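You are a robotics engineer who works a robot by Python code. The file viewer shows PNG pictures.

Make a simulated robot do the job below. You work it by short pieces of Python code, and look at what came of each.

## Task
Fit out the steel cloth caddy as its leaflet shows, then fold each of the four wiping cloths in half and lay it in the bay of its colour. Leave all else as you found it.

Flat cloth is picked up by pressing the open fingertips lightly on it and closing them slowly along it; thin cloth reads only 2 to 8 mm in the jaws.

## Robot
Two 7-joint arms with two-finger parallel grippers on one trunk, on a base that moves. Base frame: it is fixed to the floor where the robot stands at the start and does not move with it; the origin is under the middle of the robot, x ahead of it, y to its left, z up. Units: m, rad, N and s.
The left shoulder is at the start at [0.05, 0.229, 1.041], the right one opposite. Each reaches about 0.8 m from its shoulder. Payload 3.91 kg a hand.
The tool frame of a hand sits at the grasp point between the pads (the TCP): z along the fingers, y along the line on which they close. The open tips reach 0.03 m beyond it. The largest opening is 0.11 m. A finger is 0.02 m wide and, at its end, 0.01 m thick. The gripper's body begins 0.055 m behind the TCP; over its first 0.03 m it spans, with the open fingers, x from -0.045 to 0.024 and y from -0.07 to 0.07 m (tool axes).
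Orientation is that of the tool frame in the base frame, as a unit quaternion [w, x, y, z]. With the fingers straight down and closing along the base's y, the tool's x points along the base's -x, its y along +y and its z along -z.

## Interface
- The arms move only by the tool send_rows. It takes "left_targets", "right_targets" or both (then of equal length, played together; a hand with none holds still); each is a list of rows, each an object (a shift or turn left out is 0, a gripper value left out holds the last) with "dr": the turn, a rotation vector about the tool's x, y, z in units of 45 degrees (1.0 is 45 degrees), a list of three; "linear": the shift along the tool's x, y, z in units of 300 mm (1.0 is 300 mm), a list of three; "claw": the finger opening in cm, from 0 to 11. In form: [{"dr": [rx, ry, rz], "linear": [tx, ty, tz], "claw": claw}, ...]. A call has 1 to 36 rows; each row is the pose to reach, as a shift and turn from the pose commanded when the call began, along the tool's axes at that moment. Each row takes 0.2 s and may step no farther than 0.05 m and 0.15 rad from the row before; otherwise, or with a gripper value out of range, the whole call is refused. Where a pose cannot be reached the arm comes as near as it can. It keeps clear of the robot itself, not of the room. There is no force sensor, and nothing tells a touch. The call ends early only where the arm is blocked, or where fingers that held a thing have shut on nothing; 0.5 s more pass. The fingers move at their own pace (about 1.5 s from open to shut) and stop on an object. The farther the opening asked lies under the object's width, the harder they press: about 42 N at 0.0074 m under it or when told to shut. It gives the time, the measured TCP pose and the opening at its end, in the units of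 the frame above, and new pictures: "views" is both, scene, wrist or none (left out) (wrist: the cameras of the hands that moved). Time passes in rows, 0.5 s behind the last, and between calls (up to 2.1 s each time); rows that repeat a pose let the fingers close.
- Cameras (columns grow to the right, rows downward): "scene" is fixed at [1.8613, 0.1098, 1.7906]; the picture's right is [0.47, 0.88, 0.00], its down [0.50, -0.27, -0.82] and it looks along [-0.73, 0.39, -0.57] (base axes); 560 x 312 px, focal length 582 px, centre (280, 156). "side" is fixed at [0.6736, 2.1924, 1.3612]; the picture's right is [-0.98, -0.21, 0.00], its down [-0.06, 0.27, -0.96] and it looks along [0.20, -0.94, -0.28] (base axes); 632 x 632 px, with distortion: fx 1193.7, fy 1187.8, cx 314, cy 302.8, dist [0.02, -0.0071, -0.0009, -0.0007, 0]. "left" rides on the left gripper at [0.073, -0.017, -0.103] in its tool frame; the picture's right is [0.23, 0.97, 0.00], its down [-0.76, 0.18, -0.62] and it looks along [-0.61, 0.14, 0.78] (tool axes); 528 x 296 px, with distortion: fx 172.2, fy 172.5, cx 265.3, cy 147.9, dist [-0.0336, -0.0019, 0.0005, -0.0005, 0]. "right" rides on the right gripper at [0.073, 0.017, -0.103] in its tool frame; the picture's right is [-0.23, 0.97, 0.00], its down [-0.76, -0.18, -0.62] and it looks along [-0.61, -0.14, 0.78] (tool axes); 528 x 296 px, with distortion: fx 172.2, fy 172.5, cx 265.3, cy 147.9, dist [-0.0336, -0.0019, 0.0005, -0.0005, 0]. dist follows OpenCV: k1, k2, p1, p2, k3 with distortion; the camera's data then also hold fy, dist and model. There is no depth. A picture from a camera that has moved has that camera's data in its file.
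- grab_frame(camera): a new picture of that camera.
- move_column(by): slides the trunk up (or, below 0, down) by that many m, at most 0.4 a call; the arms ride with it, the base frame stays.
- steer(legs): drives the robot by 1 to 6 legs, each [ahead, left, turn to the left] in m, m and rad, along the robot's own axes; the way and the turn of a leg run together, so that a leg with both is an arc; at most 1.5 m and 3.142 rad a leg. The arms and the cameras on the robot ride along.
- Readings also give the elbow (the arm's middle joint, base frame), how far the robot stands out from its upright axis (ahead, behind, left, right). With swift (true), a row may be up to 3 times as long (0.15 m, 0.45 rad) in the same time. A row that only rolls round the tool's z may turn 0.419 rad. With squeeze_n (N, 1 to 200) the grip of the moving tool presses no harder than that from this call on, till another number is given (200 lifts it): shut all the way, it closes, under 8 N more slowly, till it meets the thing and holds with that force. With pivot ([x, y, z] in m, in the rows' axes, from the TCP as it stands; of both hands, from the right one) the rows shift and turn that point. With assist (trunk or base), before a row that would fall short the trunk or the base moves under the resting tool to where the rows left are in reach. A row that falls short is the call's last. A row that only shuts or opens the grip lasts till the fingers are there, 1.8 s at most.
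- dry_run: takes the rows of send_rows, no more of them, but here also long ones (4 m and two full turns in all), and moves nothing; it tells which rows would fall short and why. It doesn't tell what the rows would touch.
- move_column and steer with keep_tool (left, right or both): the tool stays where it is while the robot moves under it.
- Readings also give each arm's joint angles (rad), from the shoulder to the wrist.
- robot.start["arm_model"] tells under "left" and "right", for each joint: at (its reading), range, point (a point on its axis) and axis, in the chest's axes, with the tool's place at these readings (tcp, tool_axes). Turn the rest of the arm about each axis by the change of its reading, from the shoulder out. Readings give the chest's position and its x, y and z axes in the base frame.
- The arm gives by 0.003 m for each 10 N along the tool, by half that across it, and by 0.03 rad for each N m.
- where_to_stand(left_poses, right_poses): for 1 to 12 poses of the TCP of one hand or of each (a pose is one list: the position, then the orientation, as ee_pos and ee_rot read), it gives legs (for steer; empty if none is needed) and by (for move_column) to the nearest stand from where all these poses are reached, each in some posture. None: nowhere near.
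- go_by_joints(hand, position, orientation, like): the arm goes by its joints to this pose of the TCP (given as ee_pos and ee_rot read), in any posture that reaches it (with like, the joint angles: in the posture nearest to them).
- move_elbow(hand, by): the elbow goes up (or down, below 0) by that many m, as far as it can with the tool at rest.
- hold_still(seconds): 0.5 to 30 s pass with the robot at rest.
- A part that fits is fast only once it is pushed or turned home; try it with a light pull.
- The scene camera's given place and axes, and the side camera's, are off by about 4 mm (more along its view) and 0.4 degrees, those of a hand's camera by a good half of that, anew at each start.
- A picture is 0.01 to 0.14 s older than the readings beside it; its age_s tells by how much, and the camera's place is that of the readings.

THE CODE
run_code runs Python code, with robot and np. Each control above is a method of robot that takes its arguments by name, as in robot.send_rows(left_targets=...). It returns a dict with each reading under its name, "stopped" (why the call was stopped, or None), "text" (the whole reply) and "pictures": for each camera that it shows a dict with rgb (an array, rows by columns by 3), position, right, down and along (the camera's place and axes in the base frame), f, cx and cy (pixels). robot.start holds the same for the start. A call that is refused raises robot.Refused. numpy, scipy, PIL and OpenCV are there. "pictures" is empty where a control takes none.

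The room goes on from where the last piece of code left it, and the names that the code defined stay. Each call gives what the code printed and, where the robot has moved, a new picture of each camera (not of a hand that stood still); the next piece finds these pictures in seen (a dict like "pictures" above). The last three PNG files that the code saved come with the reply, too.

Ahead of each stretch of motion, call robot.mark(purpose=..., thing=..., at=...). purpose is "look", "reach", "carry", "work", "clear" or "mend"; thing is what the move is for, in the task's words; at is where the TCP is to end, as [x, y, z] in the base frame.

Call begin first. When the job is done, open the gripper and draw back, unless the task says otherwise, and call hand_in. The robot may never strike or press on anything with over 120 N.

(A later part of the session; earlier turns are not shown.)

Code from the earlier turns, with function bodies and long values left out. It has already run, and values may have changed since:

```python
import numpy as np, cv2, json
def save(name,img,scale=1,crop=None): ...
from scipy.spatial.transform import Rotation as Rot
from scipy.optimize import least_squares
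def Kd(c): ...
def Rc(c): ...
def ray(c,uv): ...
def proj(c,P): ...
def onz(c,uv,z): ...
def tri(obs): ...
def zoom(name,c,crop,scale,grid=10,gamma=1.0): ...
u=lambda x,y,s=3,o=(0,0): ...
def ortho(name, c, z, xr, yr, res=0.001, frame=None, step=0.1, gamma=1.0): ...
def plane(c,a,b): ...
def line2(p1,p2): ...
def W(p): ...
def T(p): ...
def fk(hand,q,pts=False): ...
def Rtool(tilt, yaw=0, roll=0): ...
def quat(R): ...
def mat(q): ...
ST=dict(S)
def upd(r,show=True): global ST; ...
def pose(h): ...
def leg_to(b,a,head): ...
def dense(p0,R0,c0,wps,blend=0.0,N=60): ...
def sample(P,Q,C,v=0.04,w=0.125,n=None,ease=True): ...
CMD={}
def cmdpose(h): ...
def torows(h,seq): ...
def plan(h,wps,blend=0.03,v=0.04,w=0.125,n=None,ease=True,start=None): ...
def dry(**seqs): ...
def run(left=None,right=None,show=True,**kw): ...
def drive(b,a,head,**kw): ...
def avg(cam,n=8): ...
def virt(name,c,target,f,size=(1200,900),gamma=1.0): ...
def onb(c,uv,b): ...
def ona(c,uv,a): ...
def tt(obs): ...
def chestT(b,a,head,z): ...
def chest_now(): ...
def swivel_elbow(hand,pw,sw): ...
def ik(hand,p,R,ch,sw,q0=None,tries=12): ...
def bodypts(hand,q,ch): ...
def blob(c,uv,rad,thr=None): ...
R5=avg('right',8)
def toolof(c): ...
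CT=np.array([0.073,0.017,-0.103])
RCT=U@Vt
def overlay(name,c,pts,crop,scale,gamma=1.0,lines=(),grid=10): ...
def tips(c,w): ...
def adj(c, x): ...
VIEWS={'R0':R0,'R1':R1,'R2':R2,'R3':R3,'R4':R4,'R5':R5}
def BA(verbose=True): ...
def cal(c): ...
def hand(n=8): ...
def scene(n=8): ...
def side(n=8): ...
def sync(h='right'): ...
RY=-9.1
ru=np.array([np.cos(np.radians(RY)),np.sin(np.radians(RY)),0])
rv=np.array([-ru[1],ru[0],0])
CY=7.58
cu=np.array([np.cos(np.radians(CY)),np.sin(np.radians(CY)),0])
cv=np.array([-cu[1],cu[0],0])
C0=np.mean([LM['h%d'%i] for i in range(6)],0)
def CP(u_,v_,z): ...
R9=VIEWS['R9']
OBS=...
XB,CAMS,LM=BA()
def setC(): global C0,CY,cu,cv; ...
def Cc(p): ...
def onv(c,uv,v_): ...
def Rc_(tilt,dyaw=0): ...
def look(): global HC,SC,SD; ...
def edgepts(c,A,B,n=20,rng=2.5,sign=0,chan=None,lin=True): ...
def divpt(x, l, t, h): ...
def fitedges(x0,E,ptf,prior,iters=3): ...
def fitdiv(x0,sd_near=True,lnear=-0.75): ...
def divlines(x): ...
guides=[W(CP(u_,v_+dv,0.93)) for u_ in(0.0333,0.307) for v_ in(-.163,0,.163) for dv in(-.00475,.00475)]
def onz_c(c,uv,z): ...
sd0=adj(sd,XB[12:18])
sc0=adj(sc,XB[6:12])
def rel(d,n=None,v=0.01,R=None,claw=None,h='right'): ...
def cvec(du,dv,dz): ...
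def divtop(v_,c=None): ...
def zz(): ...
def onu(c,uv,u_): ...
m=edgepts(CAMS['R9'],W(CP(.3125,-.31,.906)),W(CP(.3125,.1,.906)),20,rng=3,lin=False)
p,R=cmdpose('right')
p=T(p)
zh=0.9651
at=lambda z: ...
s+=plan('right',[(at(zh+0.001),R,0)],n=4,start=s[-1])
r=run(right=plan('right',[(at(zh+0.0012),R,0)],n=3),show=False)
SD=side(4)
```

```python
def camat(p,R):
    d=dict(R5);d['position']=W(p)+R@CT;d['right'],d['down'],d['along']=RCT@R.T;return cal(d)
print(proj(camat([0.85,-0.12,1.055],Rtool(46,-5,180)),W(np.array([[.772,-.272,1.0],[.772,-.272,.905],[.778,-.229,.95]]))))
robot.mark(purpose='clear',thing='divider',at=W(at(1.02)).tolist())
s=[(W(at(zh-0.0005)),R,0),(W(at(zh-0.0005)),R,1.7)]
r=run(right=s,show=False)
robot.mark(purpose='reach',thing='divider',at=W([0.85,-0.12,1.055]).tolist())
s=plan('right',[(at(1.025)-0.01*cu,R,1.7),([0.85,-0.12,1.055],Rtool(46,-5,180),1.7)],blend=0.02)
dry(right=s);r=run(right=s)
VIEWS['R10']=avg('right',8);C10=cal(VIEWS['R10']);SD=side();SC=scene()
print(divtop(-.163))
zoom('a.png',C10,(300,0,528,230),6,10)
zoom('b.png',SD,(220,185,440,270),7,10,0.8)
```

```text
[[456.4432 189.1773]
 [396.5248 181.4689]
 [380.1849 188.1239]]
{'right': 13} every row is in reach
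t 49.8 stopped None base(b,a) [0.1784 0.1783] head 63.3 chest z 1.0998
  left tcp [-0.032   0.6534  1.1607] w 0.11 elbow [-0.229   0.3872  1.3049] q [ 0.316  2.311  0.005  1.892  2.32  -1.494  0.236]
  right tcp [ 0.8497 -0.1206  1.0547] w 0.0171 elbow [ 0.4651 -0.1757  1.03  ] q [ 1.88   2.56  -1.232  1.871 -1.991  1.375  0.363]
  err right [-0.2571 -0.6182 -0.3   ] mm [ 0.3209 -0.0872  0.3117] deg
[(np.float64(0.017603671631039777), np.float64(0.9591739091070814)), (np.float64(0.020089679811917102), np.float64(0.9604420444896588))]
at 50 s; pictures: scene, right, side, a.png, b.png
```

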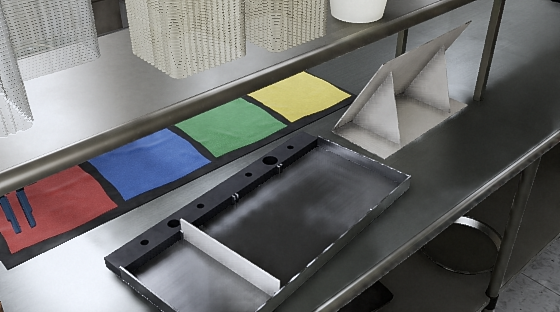

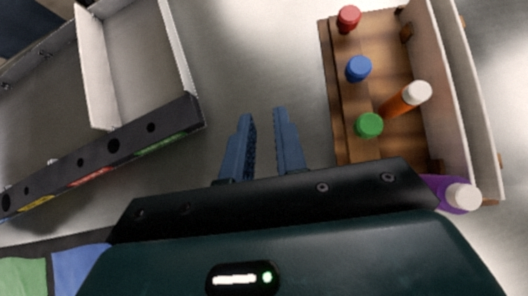

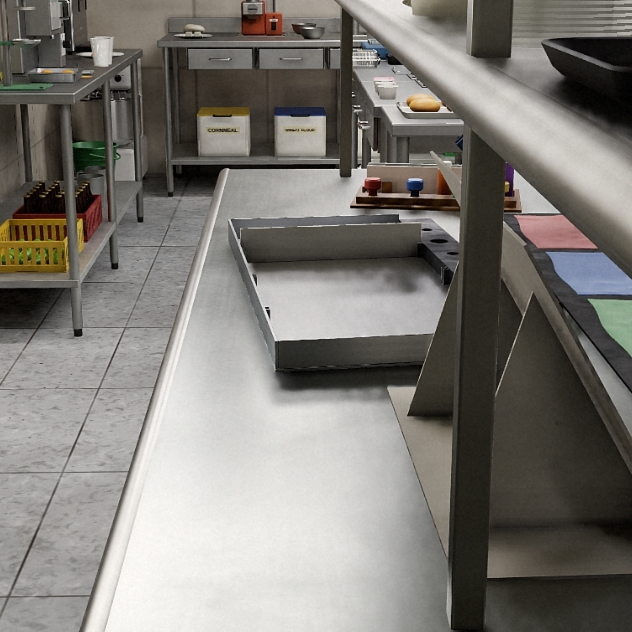

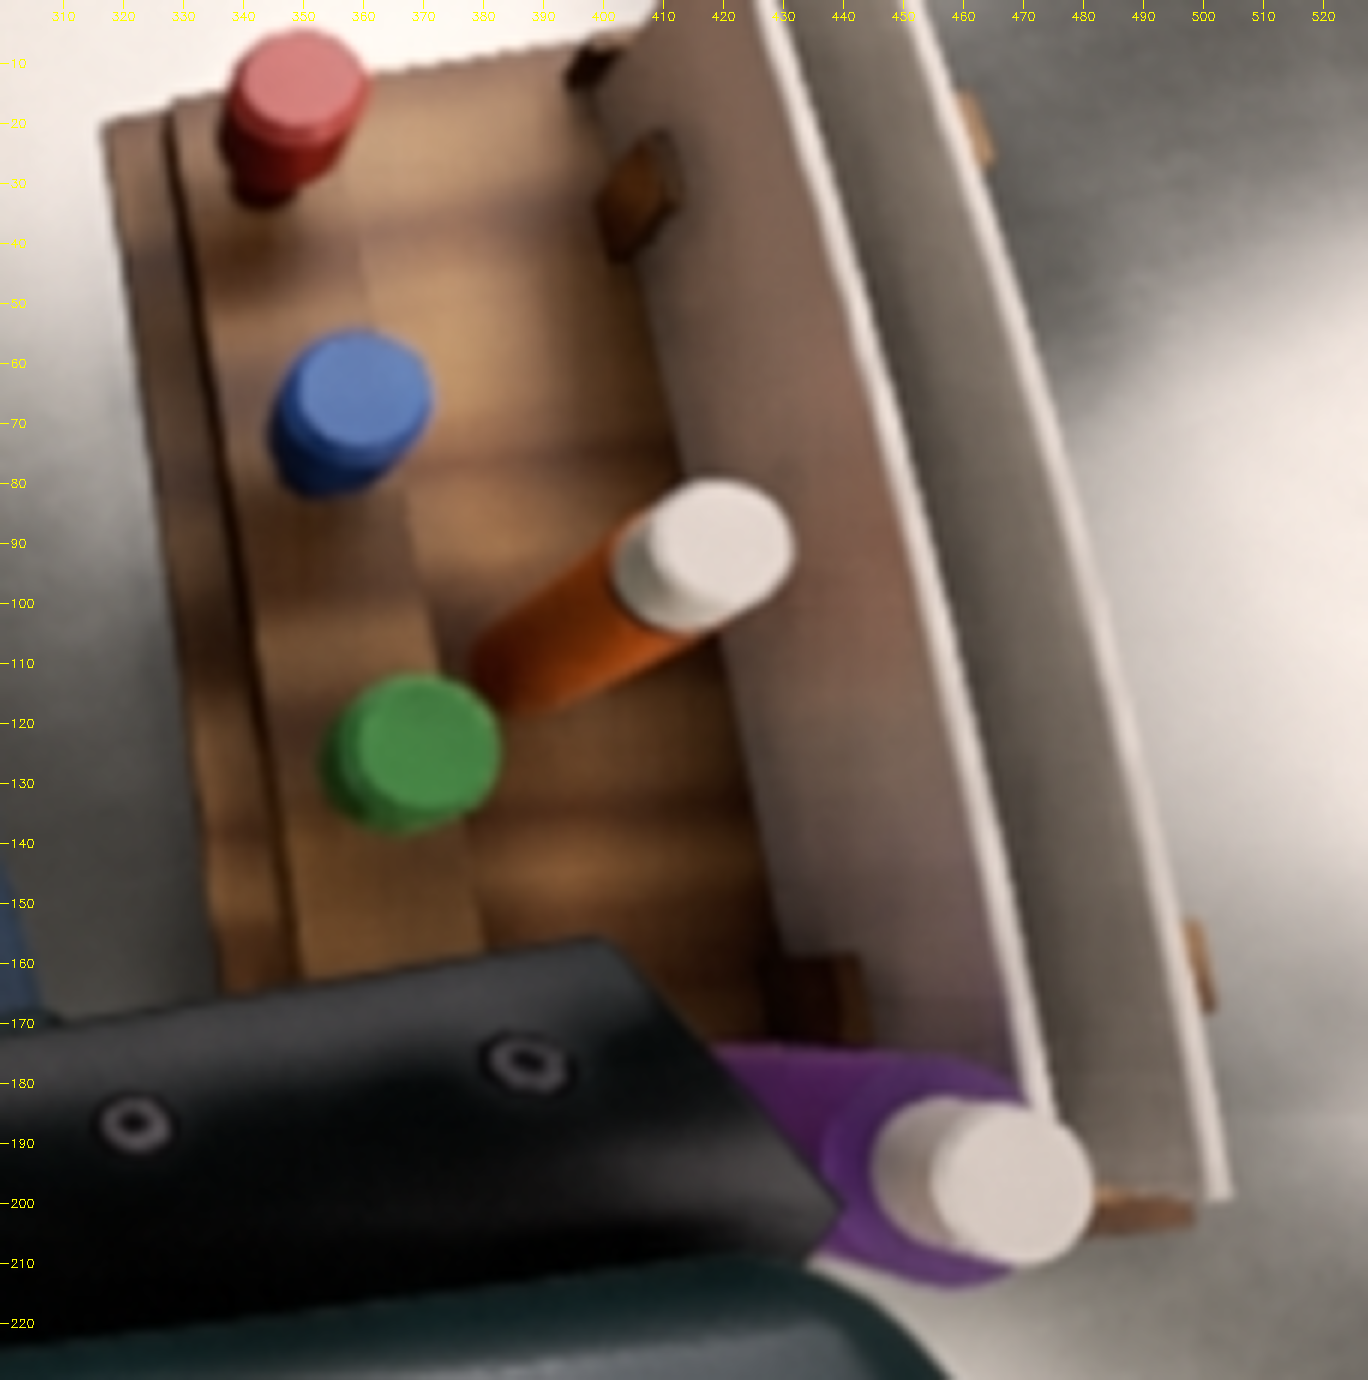

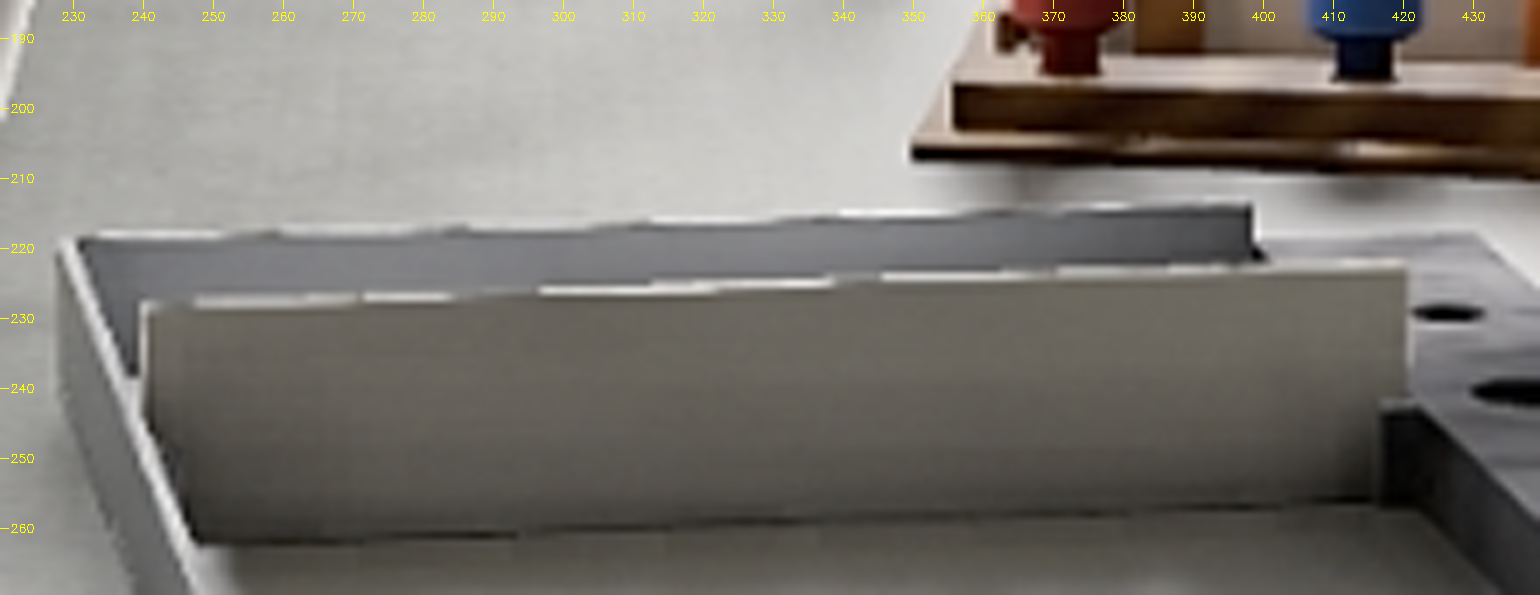

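```python
R10=VIEWS['R10'];R6=VIEWS['R6']
OBS+=[('red','R10',(349.8,12.8),.5),('blue','R10',(360,64.7),.5),('green','R10',(370.6,123.5),.5),('orange','R10',(419.8,90),.5),('orange','R6',(110,169.5),.7),('red','R6',(90.7,41.3),.7),('blue','R6',(94.3,117.5),.7),('green','R6',(103.5,202.5),.8),
 ('h0','R10',blob(R10,(151,127.5),7)[0],.4),('h1','R10',blob(R10,(113.5,145.5),10)[0],.4),('h2','R10',blob(R10,(80,162),7)[0],.4)]
XB,CAMS,LM=BA(False);setC();print(XB[:18],C0,CY)
for n in('red','blue','green','orange','d1','d2','d3'): print(n,LM[n])
K0=(LM['blue']+LM['green'])/2;K0[2]=0;d=LM['red']-LM['green'];print('knob yaw',np.degrees(np.arctan2(d[1],d[0])))
def Rk(p): d=np.asarray(p)-K0;return np.array([d@ru,d@rv,d[2]])
print([ (n,Rk(LM[n])) for n in('red','blue','green','orange','d1','d2','d3')])
for z in(0.99,1.0,1.005,1.01,1.02): P=T(onz(CAMS['R10'],(468.5,196.5),z));print(P,Rk(P))
print('d2 near',Rk(T(onz(CAMS['R10'],(502.5,199.5),0.958))))
for q in [(469,224),(473,224),(477,224)]: print('purple base',Rk(T(onz(CAMS['R4'],q,0.904))))
```

```text
[ 0.0007 -0.0009  0.0038 -0.0019  0.0012 -0.0016 -0.0008 -0.0004  0.001   0.0007  0.0047  0.0001 -0.0049 -0.0037  0.0002 -0.0028 -0.004  -0.0015] [0.9168 0.3231 0.    ] 7.559105805837991
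red [ 1.0137 -0.2658  0.9498]
blue [ 0.9351 -0.2533  0.9504]
green [ 0.8564 -0.241   0.95  ]
orange [ 0.8743 -0.2895  0.9768]
d1 [ 1.0201 -0.3637  0.958 ]
d2 [ 1.0156 -0.3939  0.9575]
d3 [ 1.0109 -0.4233  0.9575]
knob yaw -8.92948817138132
[('red', array([0.1195, 0.0003, 0.9498])), ('blue', array([0.0398, 0.0001, 0.9504])), ('green', array([-0.0398, -0.0001,  0.95  ])), ('orange', array([-0.0145, -0.0451,  0.9768])), ('d1', array([ 0.1413, -0.0954,  0.958 ])), ('d2', array([ 0.1415, -0.126 ,  0.9575])), ('d3', array([ 0.1415, -0.1557,  0.9575]))]
[ 0.7606 -0.2869  0.99  ] [-0.1271 -0.0606  0.99  ]
[ 0.7641 -0.2788  1.    ] [-0.1249 -0.052   1.    ]
[ 0.7659 -0.2747  1.005 ] [-0.1238 -0.0477  1.005 ]
[ 0.7677 -0.2707  1.01  ] [-0.1228 -0.0434  1.01  ]
[ 0.7712 -0.2625  1.02  ] [-0.1206 -0.0348  1.02  ]
d2 near [-0.1407 -0.1246  0.958 ]
purple base [-0.1233 -0.0533  0.904 ]
purple base [-0.1236 -0.0584  0.904 ]
purple base [-0.124  -0.0635  0.904 ]
at 50 s; pictures: none, as the robot has not moved
```

```python
def KP(u_,v_,z): return K0+u_*ru+v_*rv+[0,0,z]
CMD.clear()
g=KP(-0.0055,-0.125,0.962);Rg=Rtool(46,RY,180)
robot.mark(purpose='reach',thing='divider',at=W(g).tolist())
s=plan('right',[([0.885,-0.27,1.05],Rtool(46,-8,180),1.7),(g+[0.004,0,0.075],Rg,1.7),(g,Rg,1.7)],blend=0.024,v=0.035)
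dry(right=s);r=run(right=s)
HC=hand()
def ridge(c,rows,x0,x1):
    g=c['rgb'].astype(float).mean(2);out=[]
    for y in rows:
        a,b=int(x0(y)),int(x1(y));pr=g[y-1:y+2,a:b].mean(0);out.append(pr.round())
    return out
zoom('a.png',HC,(170,0,350,190),6,10)
overlay('a.png',HC,[],(170,0,350,190),6,lines=[(W(T(pose('right')[0])+[0,0,0.958-pose('right')[0][2]]),W(T(pose('right')[0])+[0,0,0.958-pose('right')[0][2]]+0.14*ru))])
```

```text
{'right': 11} every row is in reach
t 52.3 stopped None base(b,a) [0.1784 0.1782] head 63.3 chest z 1.0986
  left tcp [-0.032   0.6533  1.1605] w 0.11 elbow [-0.2292  0.3872  1.304 ] q [ 0.316  2.313  0.007  1.89   2.32  -1.496  0.234]
  right tcp [ 0.8693 -0.3694  0.9624] w 0.0171 elbow [ 0.5155 -0.1579  1.015 ] q [ 2.012  2.398 -1.065  0.85  -1.998  1.18  -0.524]
  err right [-1.2026  0.3474  0.4   ] mm [ 0.0098  0.0536 -0.0909] deg
at 52 s; pictures: scene, right, side, a.png
```

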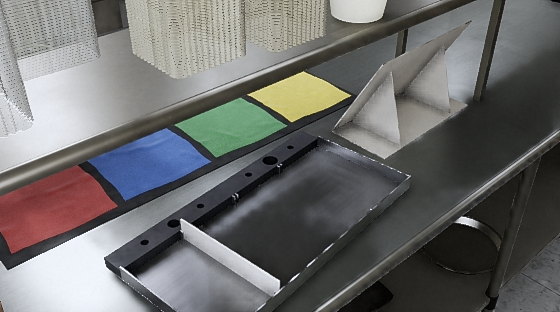

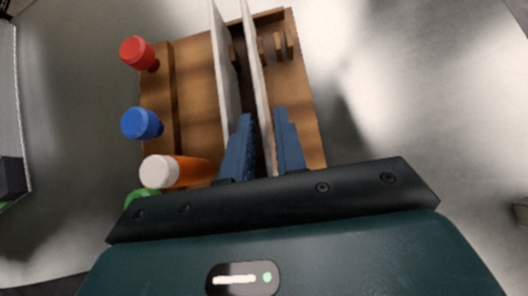

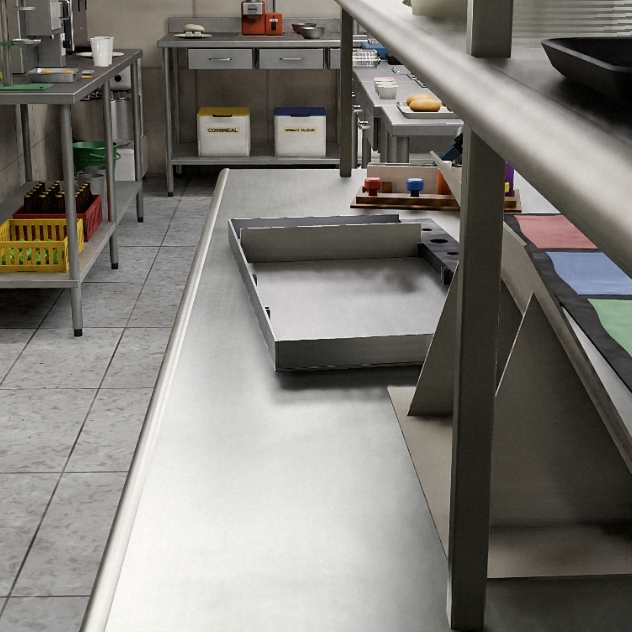

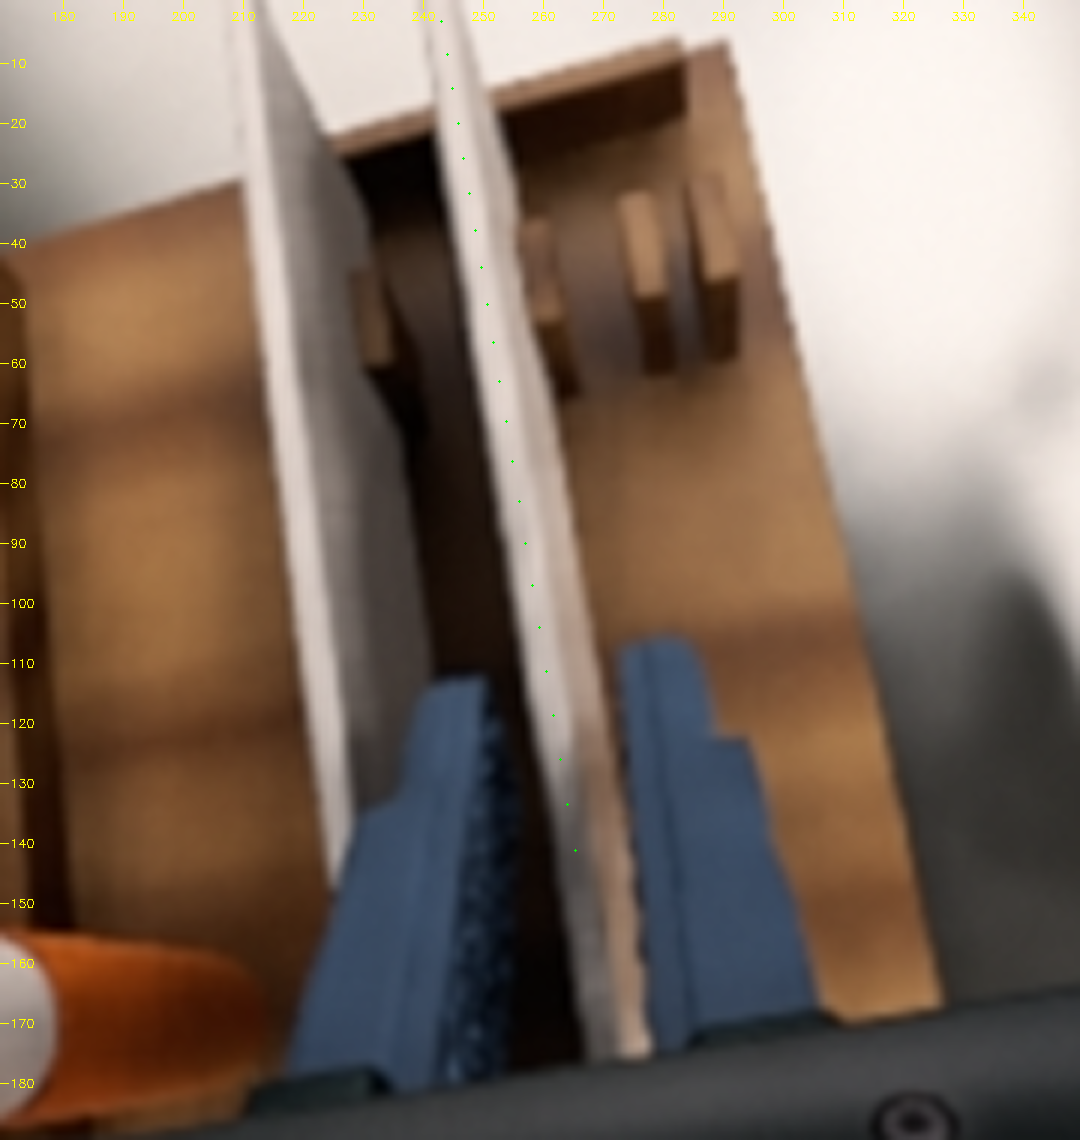

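```python
p,R=cmdpose('right')
r=run(right=[(p,R,0.0)],show=False);print(ST['right_gripper_width'],Rk(T(ST['right_ee_pos'])))
robot.mark(purpose='carry',thing='divider',at=W(CP(0.1647,-0.002,1.004)).tolist())
CMD.clear()
s=plan('right',[(g+[0,0,0.08],Rg,0),([0.90,-0.345,1.052],Rg,0),([0.948,-0.318,1.052],Rg,0),([0.98,-0.25,1.052],Rtool(46,-7,180),0),([1.04,0.05,1.045],Rtool(46,4,180),0),(CP(0.160,-0.03,1.04),Rc_(46.3),0),(CP(0.1647,-0.002,1.005),Rc_(46.3),0)],blend=0.016,v=0.04)
dry(right=s);r=run(right=s);print(Cc(T(ST['right_ee_pos'])))
look();xd=fitdiv([0.170,0,0.9475,0,0,0])
overlay('a.png',SC,guides,(205,140,365,270),8,0.8,divlines(xd))
overlay('b.png',SD,guides,(235,205,465,295),7,0.8,divlines(xd))
overlay('c.png',HC,guides,(130,0,395,120),6,0.7,divlines(xd))
```

```text
0.0042 [-0.0068 -0.1248  0.9625]
{'right': 23} every row is in reach
t 58.6 stopped None base(b,a) [0.1784 0.1783] head 63.3 chest z 1.099
  left tcp [-0.0319  0.6534  1.1605] w 0.11 elbow [-0.2291  0.3871  1.3038] q [ 0.316  2.313  0.005  1.89   2.32  -1.494  0.234]
  right tcp [1.0833 0.342  1.0019] w 0.0042 elbow [0.716  0.134  1.1179] q [ 1.716  1.124 -1.696  0.78  -2.072  0.995  0.784]
  err right [ 3.025  -0.8447 -3.1   ] mm [-0.3287  0.0111 -0.455 ] deg
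[ 0.1676 -0.0032  1.0019]
edge res px [(38, 0.39), (15, -0.45), (9, 0.72), (40, -0.08), (20, 0.19), (10, 0.11), (9, -0.29)]
x [ 0.1731 -0.0022  0.9419] [-0.2511 -0.1512 -1.5253] 
near bottom [ 0.0323 -0.0015  0.9415] far bottom [ 0.3138 -0.0028  0.9422]
at 59 s; pictures: scene, right, side, a.png, b.png, c.png
```

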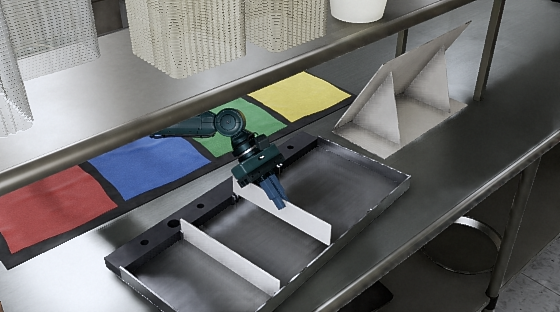

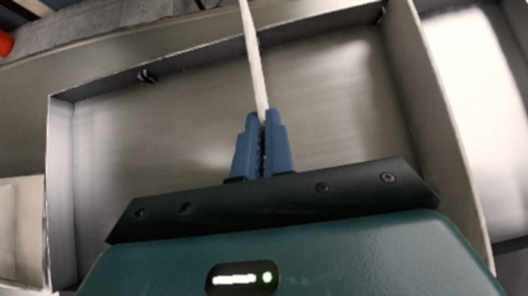

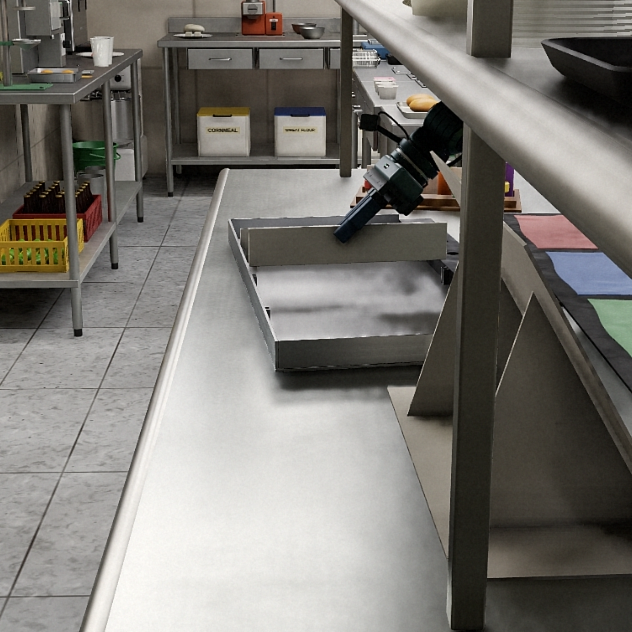

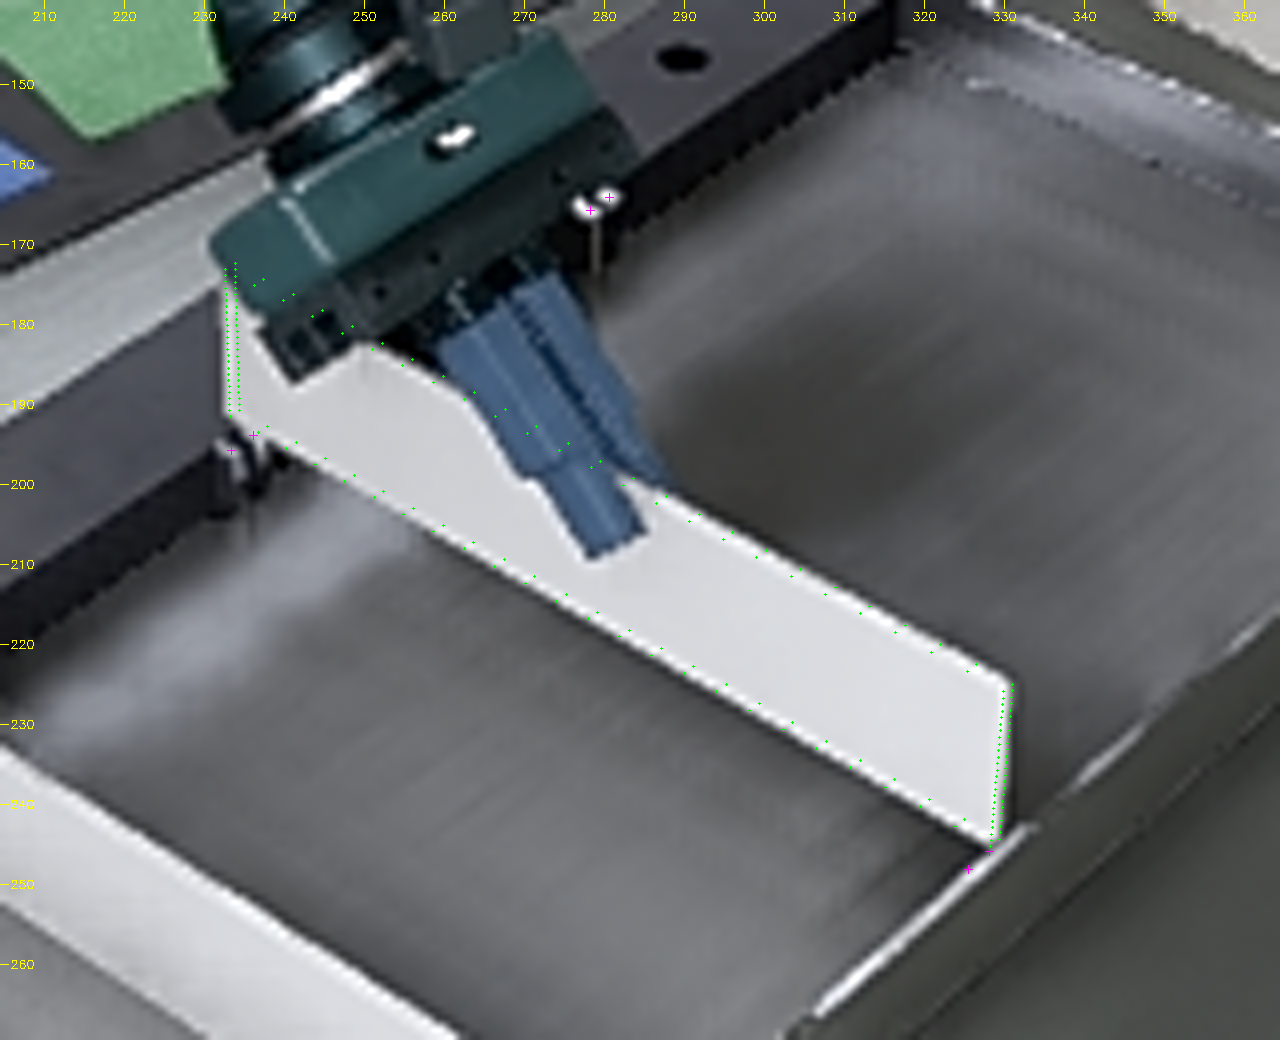

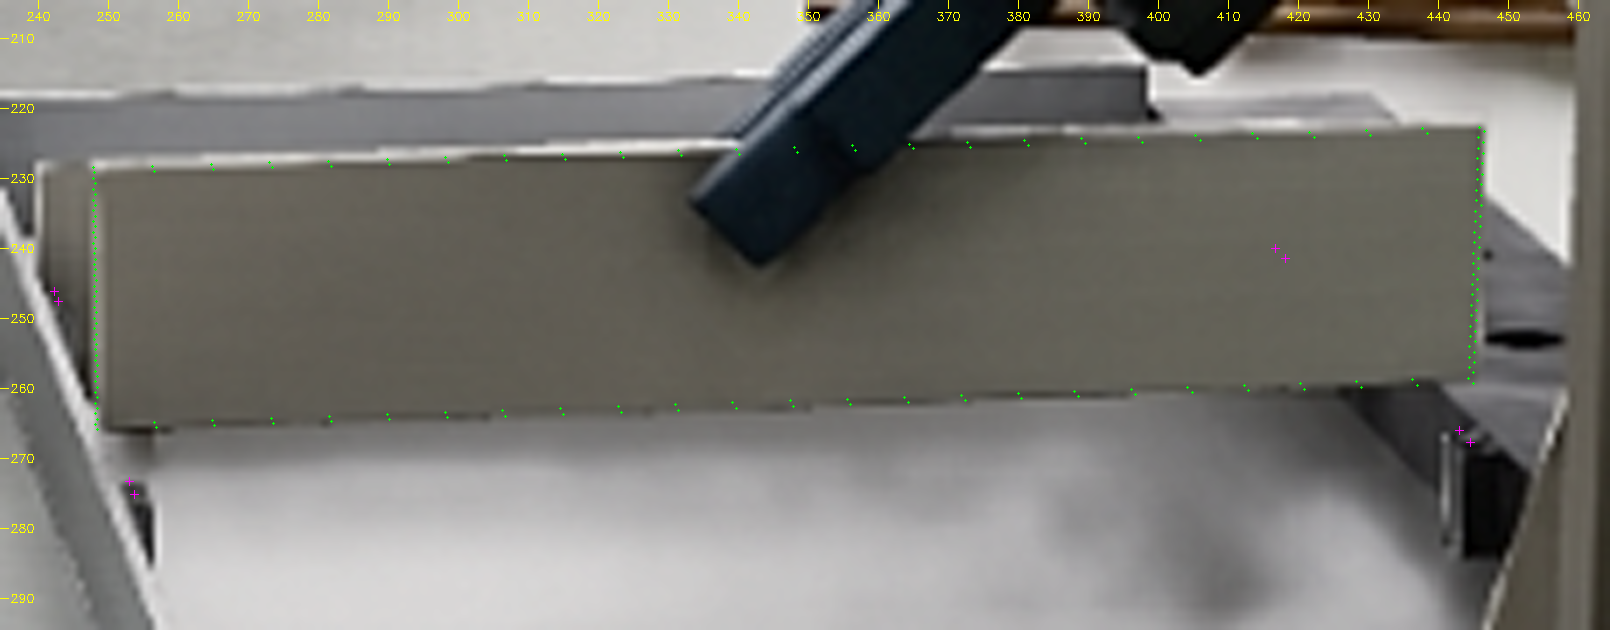

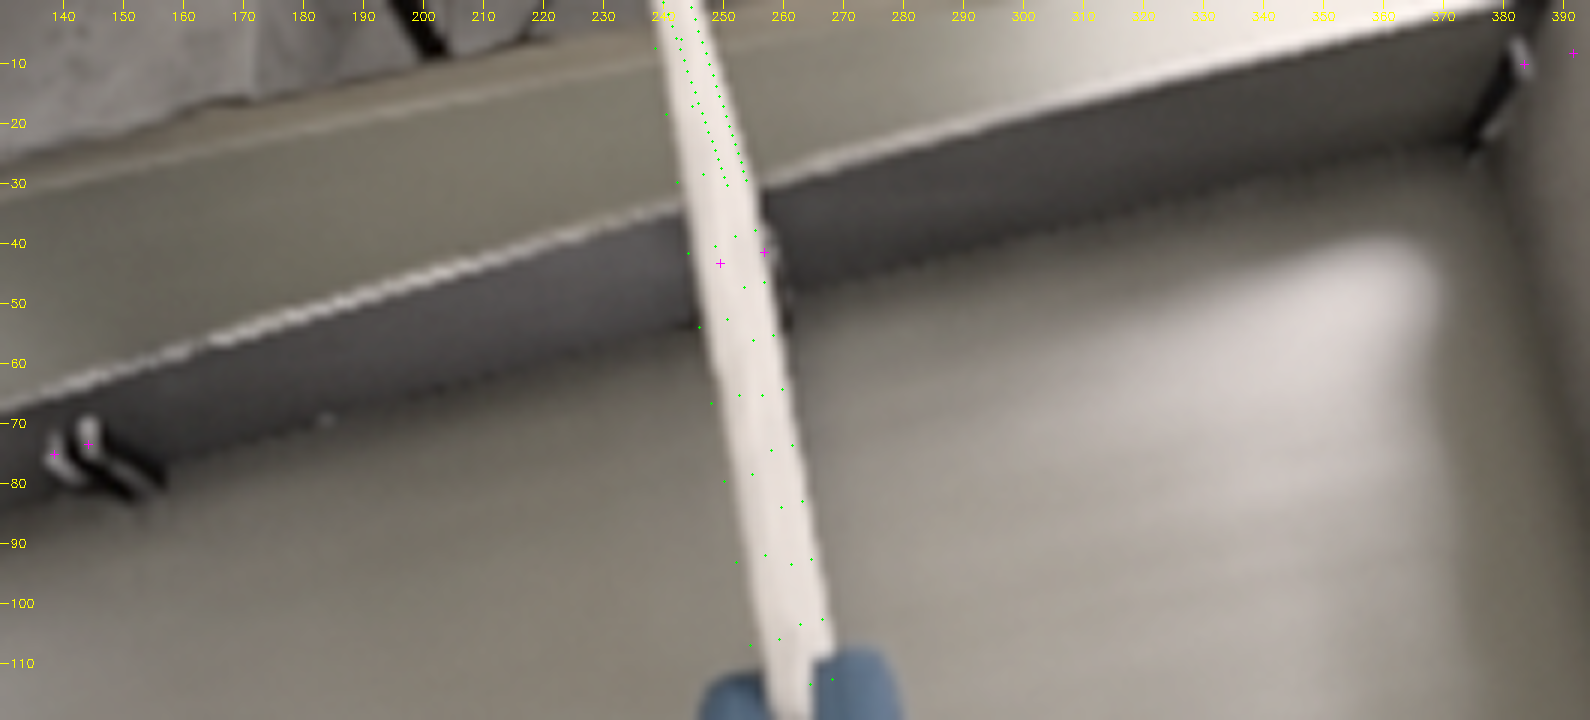

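```python
HIST={'left':[],'right':[]}
def refit(h='right',add=True):
    # estimate the true commanded pose from free-air readings
    if h not in CMD: HIST[h]=[];CMD[h]=pose(h)
    if add: HIST[h].append(CMD[h]+pose(h))
    H=HIST[h]=HIST[h][-8:];pc=CMD[h][0]
    def f(x):
        E=Rot.from_rotvec(x[3:]).as_matrix();r=[]
        for i,(p,R,pm,Rm) in enumerate(H):
            w=0.85**(len(H)-1-i)
            r+=[w*(E@(p-pc)+pc+x[:3]-pm)/0.0006,w*Rot.from_matrix(E@R@Rm.T).as_rotvec()/0.004]
        return np.concatenate(r)
    x=least_squares(f,np.zeros(6),x_scale=1e-3).x;E=Rot.from_rotvec(x[3:]).as_matrix()
    HIST[h]=[(E@(p-pc)+pc+x[:3],E@R,pm,Rm) for p,R,pm,Rm in H];CMD[h]=(pc+x[:3],E@CMD[h][1]);return x
HIST['right']=[(s[0][0]*0+W(g)+W([-0.0012,0.0003,0.0005]),Rg,W(KP(-0.0068,-0.1248,0.9625)),Rg)]
print(refit())
def rz(deg): return Rot.from_euler('z',np.radians(deg)).as_matrix()
r=run(right=rel(cvec(-0.002,0.0019,0.0005),n=2,R=rz(0.3)@CMD['right'][1]))
look();xd=fitdiv([0.171,0,0.9425,0,0,0])
overlay('b.png',SD,guides,(235,205,465,295),7,0.8,divlines(xd))
zoom('c.png',HC,(215,0,295,60),14,10,0.7)
```

```text
[ 0.0032 -0.     -0.0031 -0.0041 -0.0006 -0.0044]
t 59.2 stopped None base(b,a) [0.1784 0.1782] head 63.3 chest z 1.099
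  left tcp [-0.032   0.6533  1.1605] w 0.11 elbow [-0.2291  0.3871  1.3038] q [ 0.316  2.313  0.005  1.89   2.32  -1.494  0.234]
  right tcp [1.0808 0.3419 1.0029] w 0.0042 elbow [0.7154 0.1309 1.1181] q [ 1.719  1.136 -1.696  0.801 -2.073  0.997  0.784]
  err right [-0.3715 -1.7037  0.4539] mm [-0.1656  0.0567 -0.0162] deg
edge res px [(39, 0.24), (15, -0.51), (10, 0.58), (40, -0.09), (20, 0.19), (10, 0.05), (9, -0.28)]
x [ 0.1709 -0.0016  0.9423] [ 0.3847 -0.1439 -1.0541] 
near bottom [ 0.0301 -0.0025  0.942 ] far bottom [ 0.3116 -0.0006  0.9427]
at 59 s; pictures: scene, side, b.png, c.png
```

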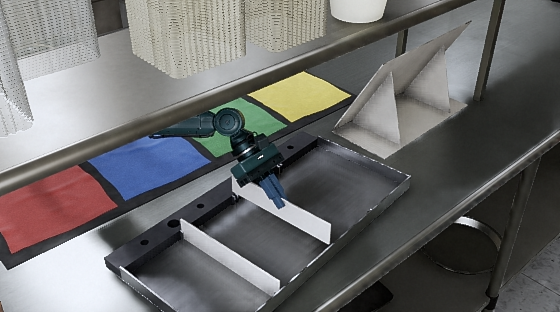

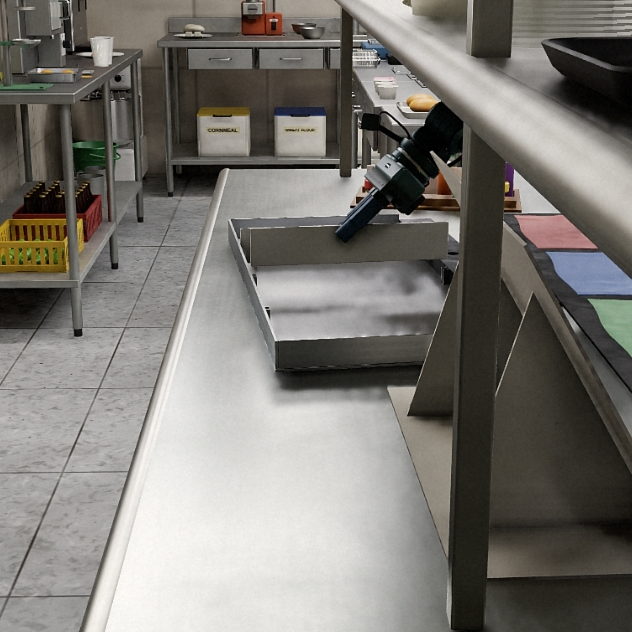

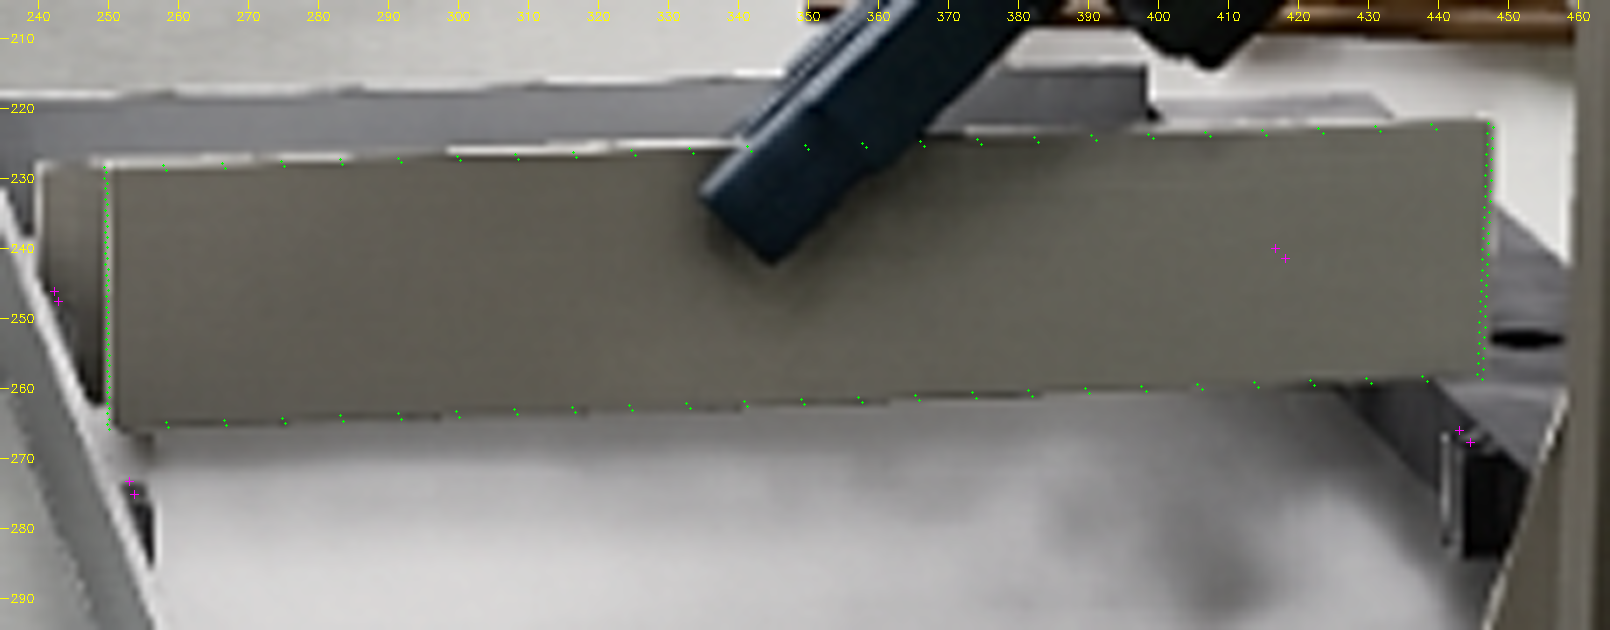

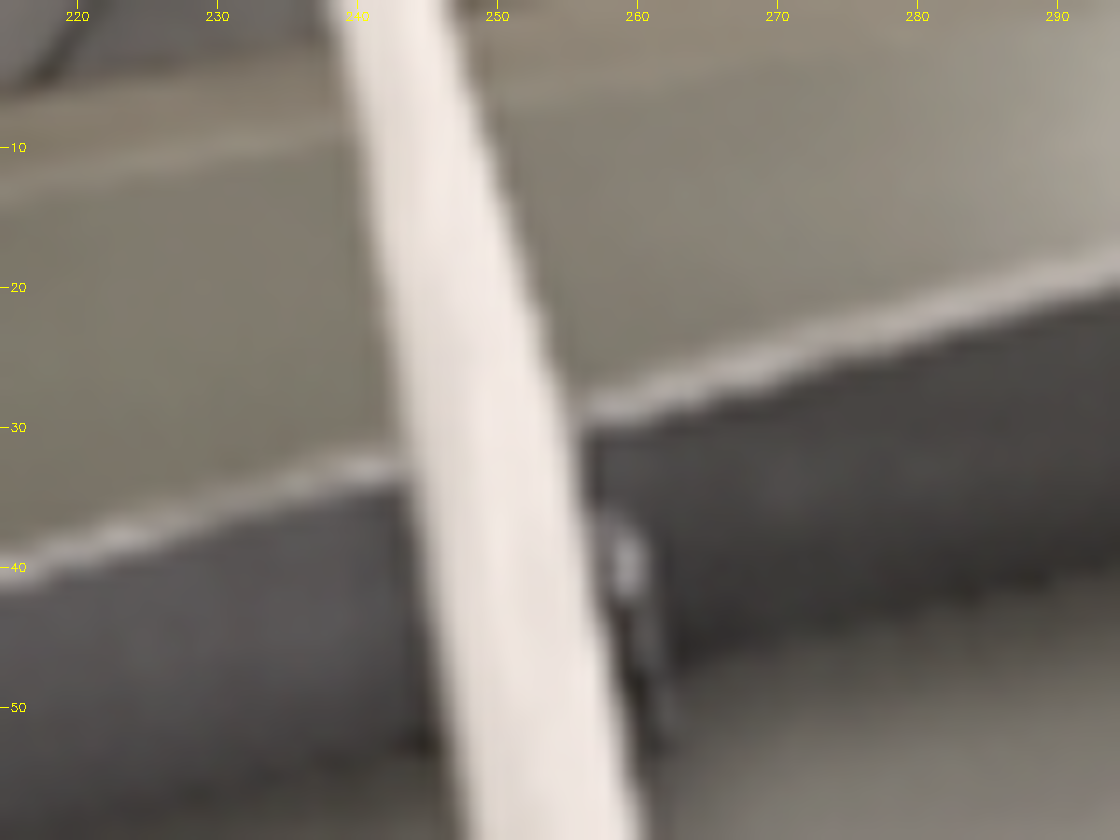

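```python
c=robot.grab_frame(camera='right')['pictures']['right'];pt,Rt=toolof(c)
print(Cc(T(pt)),Cc(T(ST['right_ee_pos'])),Cc(T(CMD['right'][0])))
def angs(R):
    y=T(R[:,1]);z=T(R[:,2]);return np.degrees([np.arctan2(y[0],-y[1])-np.radians(CY),np.arcsin(-y[2]),np.arccos(-z[2])])
print(angs(Rt),angs(pose('right')[1]),angs(CMD['right'][1]))
pt9,Rt9=toolof(R9);print(Cc(T(pt9)),angs(Rt9))
overlay('a.png',SC,guides,(222,175,262,212),25,0.8,divlines(xd),grid=5)
overlay('b.png',sc0,guides,(222,175,262,212),25,0.8,grid=5)
```

```text
[ 0.1651 -0.0023  1.0024] [ 0.165  -0.0029  1.0029] [ 0.1656 -0.0013  1.0024]
[ 0.0095 -0.2588 46.2347] [ 0.0314 -0.3872 46.174 ] [ 0.0472 -0.2306 46.2512]
[ 0.1323 -0.2429  1.0114] [-0.282  -0.0541 45.8725]
at 59 s; pictures: a.png, b.png
```

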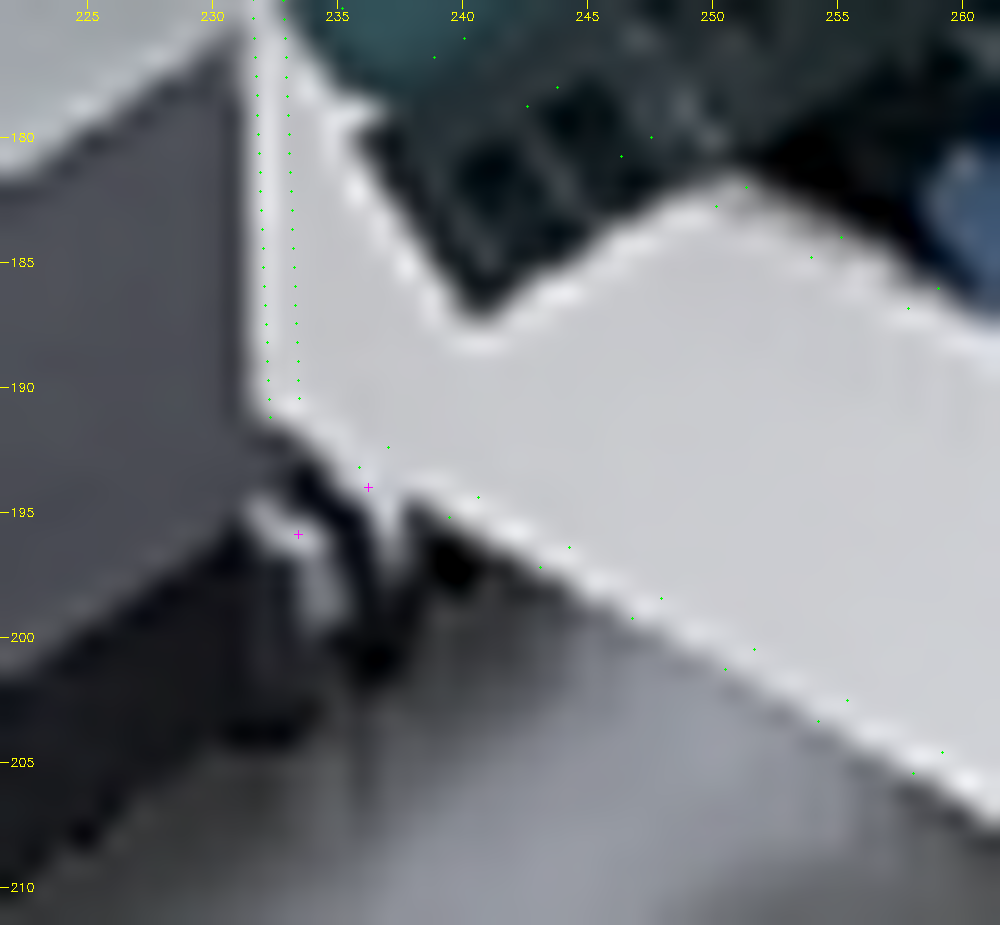

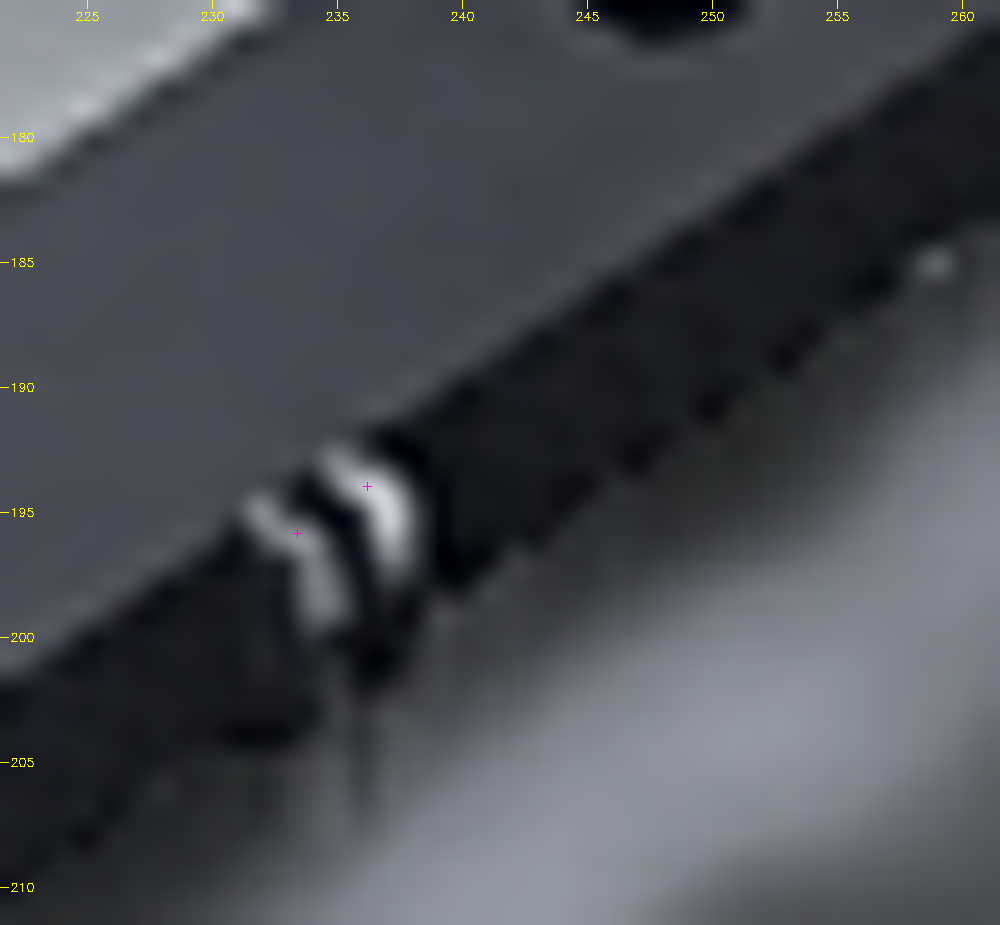

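```python
r=run(right=rel(cvec(0.0,0.0008,-0.009),n=3,R=rz(-0.25)@CMD['right'][1]))
look();xd=fitdiv([0.171,0,0.9335,0,0,0])
overlay('a.png',SC,guides,(222,175,262,212),20,0.8,divlines(xd),grid=5)
zoom('c.png',HC,(215,0,295,60),12,10,0.7)
```

```text
t 60.1 stopped None base(b,a) [0.1784 0.1783] head 63.3 chest z 1.099
  left tcp [-0.0319  0.6534  1.1605] w 0.11 elbow [-0.2291  0.3871  1.3038] q [ 0.316  2.311  0.005  1.89   2.32  -1.494  0.234]
  right tcp [1.0811 0.3429 0.9937] w 0.0042 elbow [0.7161 0.131  1.115 ] q [ 1.698  1.136 -1.698  0.805 -2.075  0.981  0.799]
  err right [ 0.0611 -1.5466  0.2539] mm [-0.1655  0.057   0.2338] deg
edge res px [(40, 0.2), (15, -0.41), (10, 0.68), (40, -0.09), (20, 0.2), (10, 0.2), (9, 0.19)]
x [ 0.1709 -0.0007  0.9334] [ 0.2765 -0.1887 -1.5758] 
near bottom [ 0.0301 -0.0014  0.9329] far bottom [0.3116 0.     0.9339]
at 60 s; pictures: scene, right, side, a.png, c.png
```

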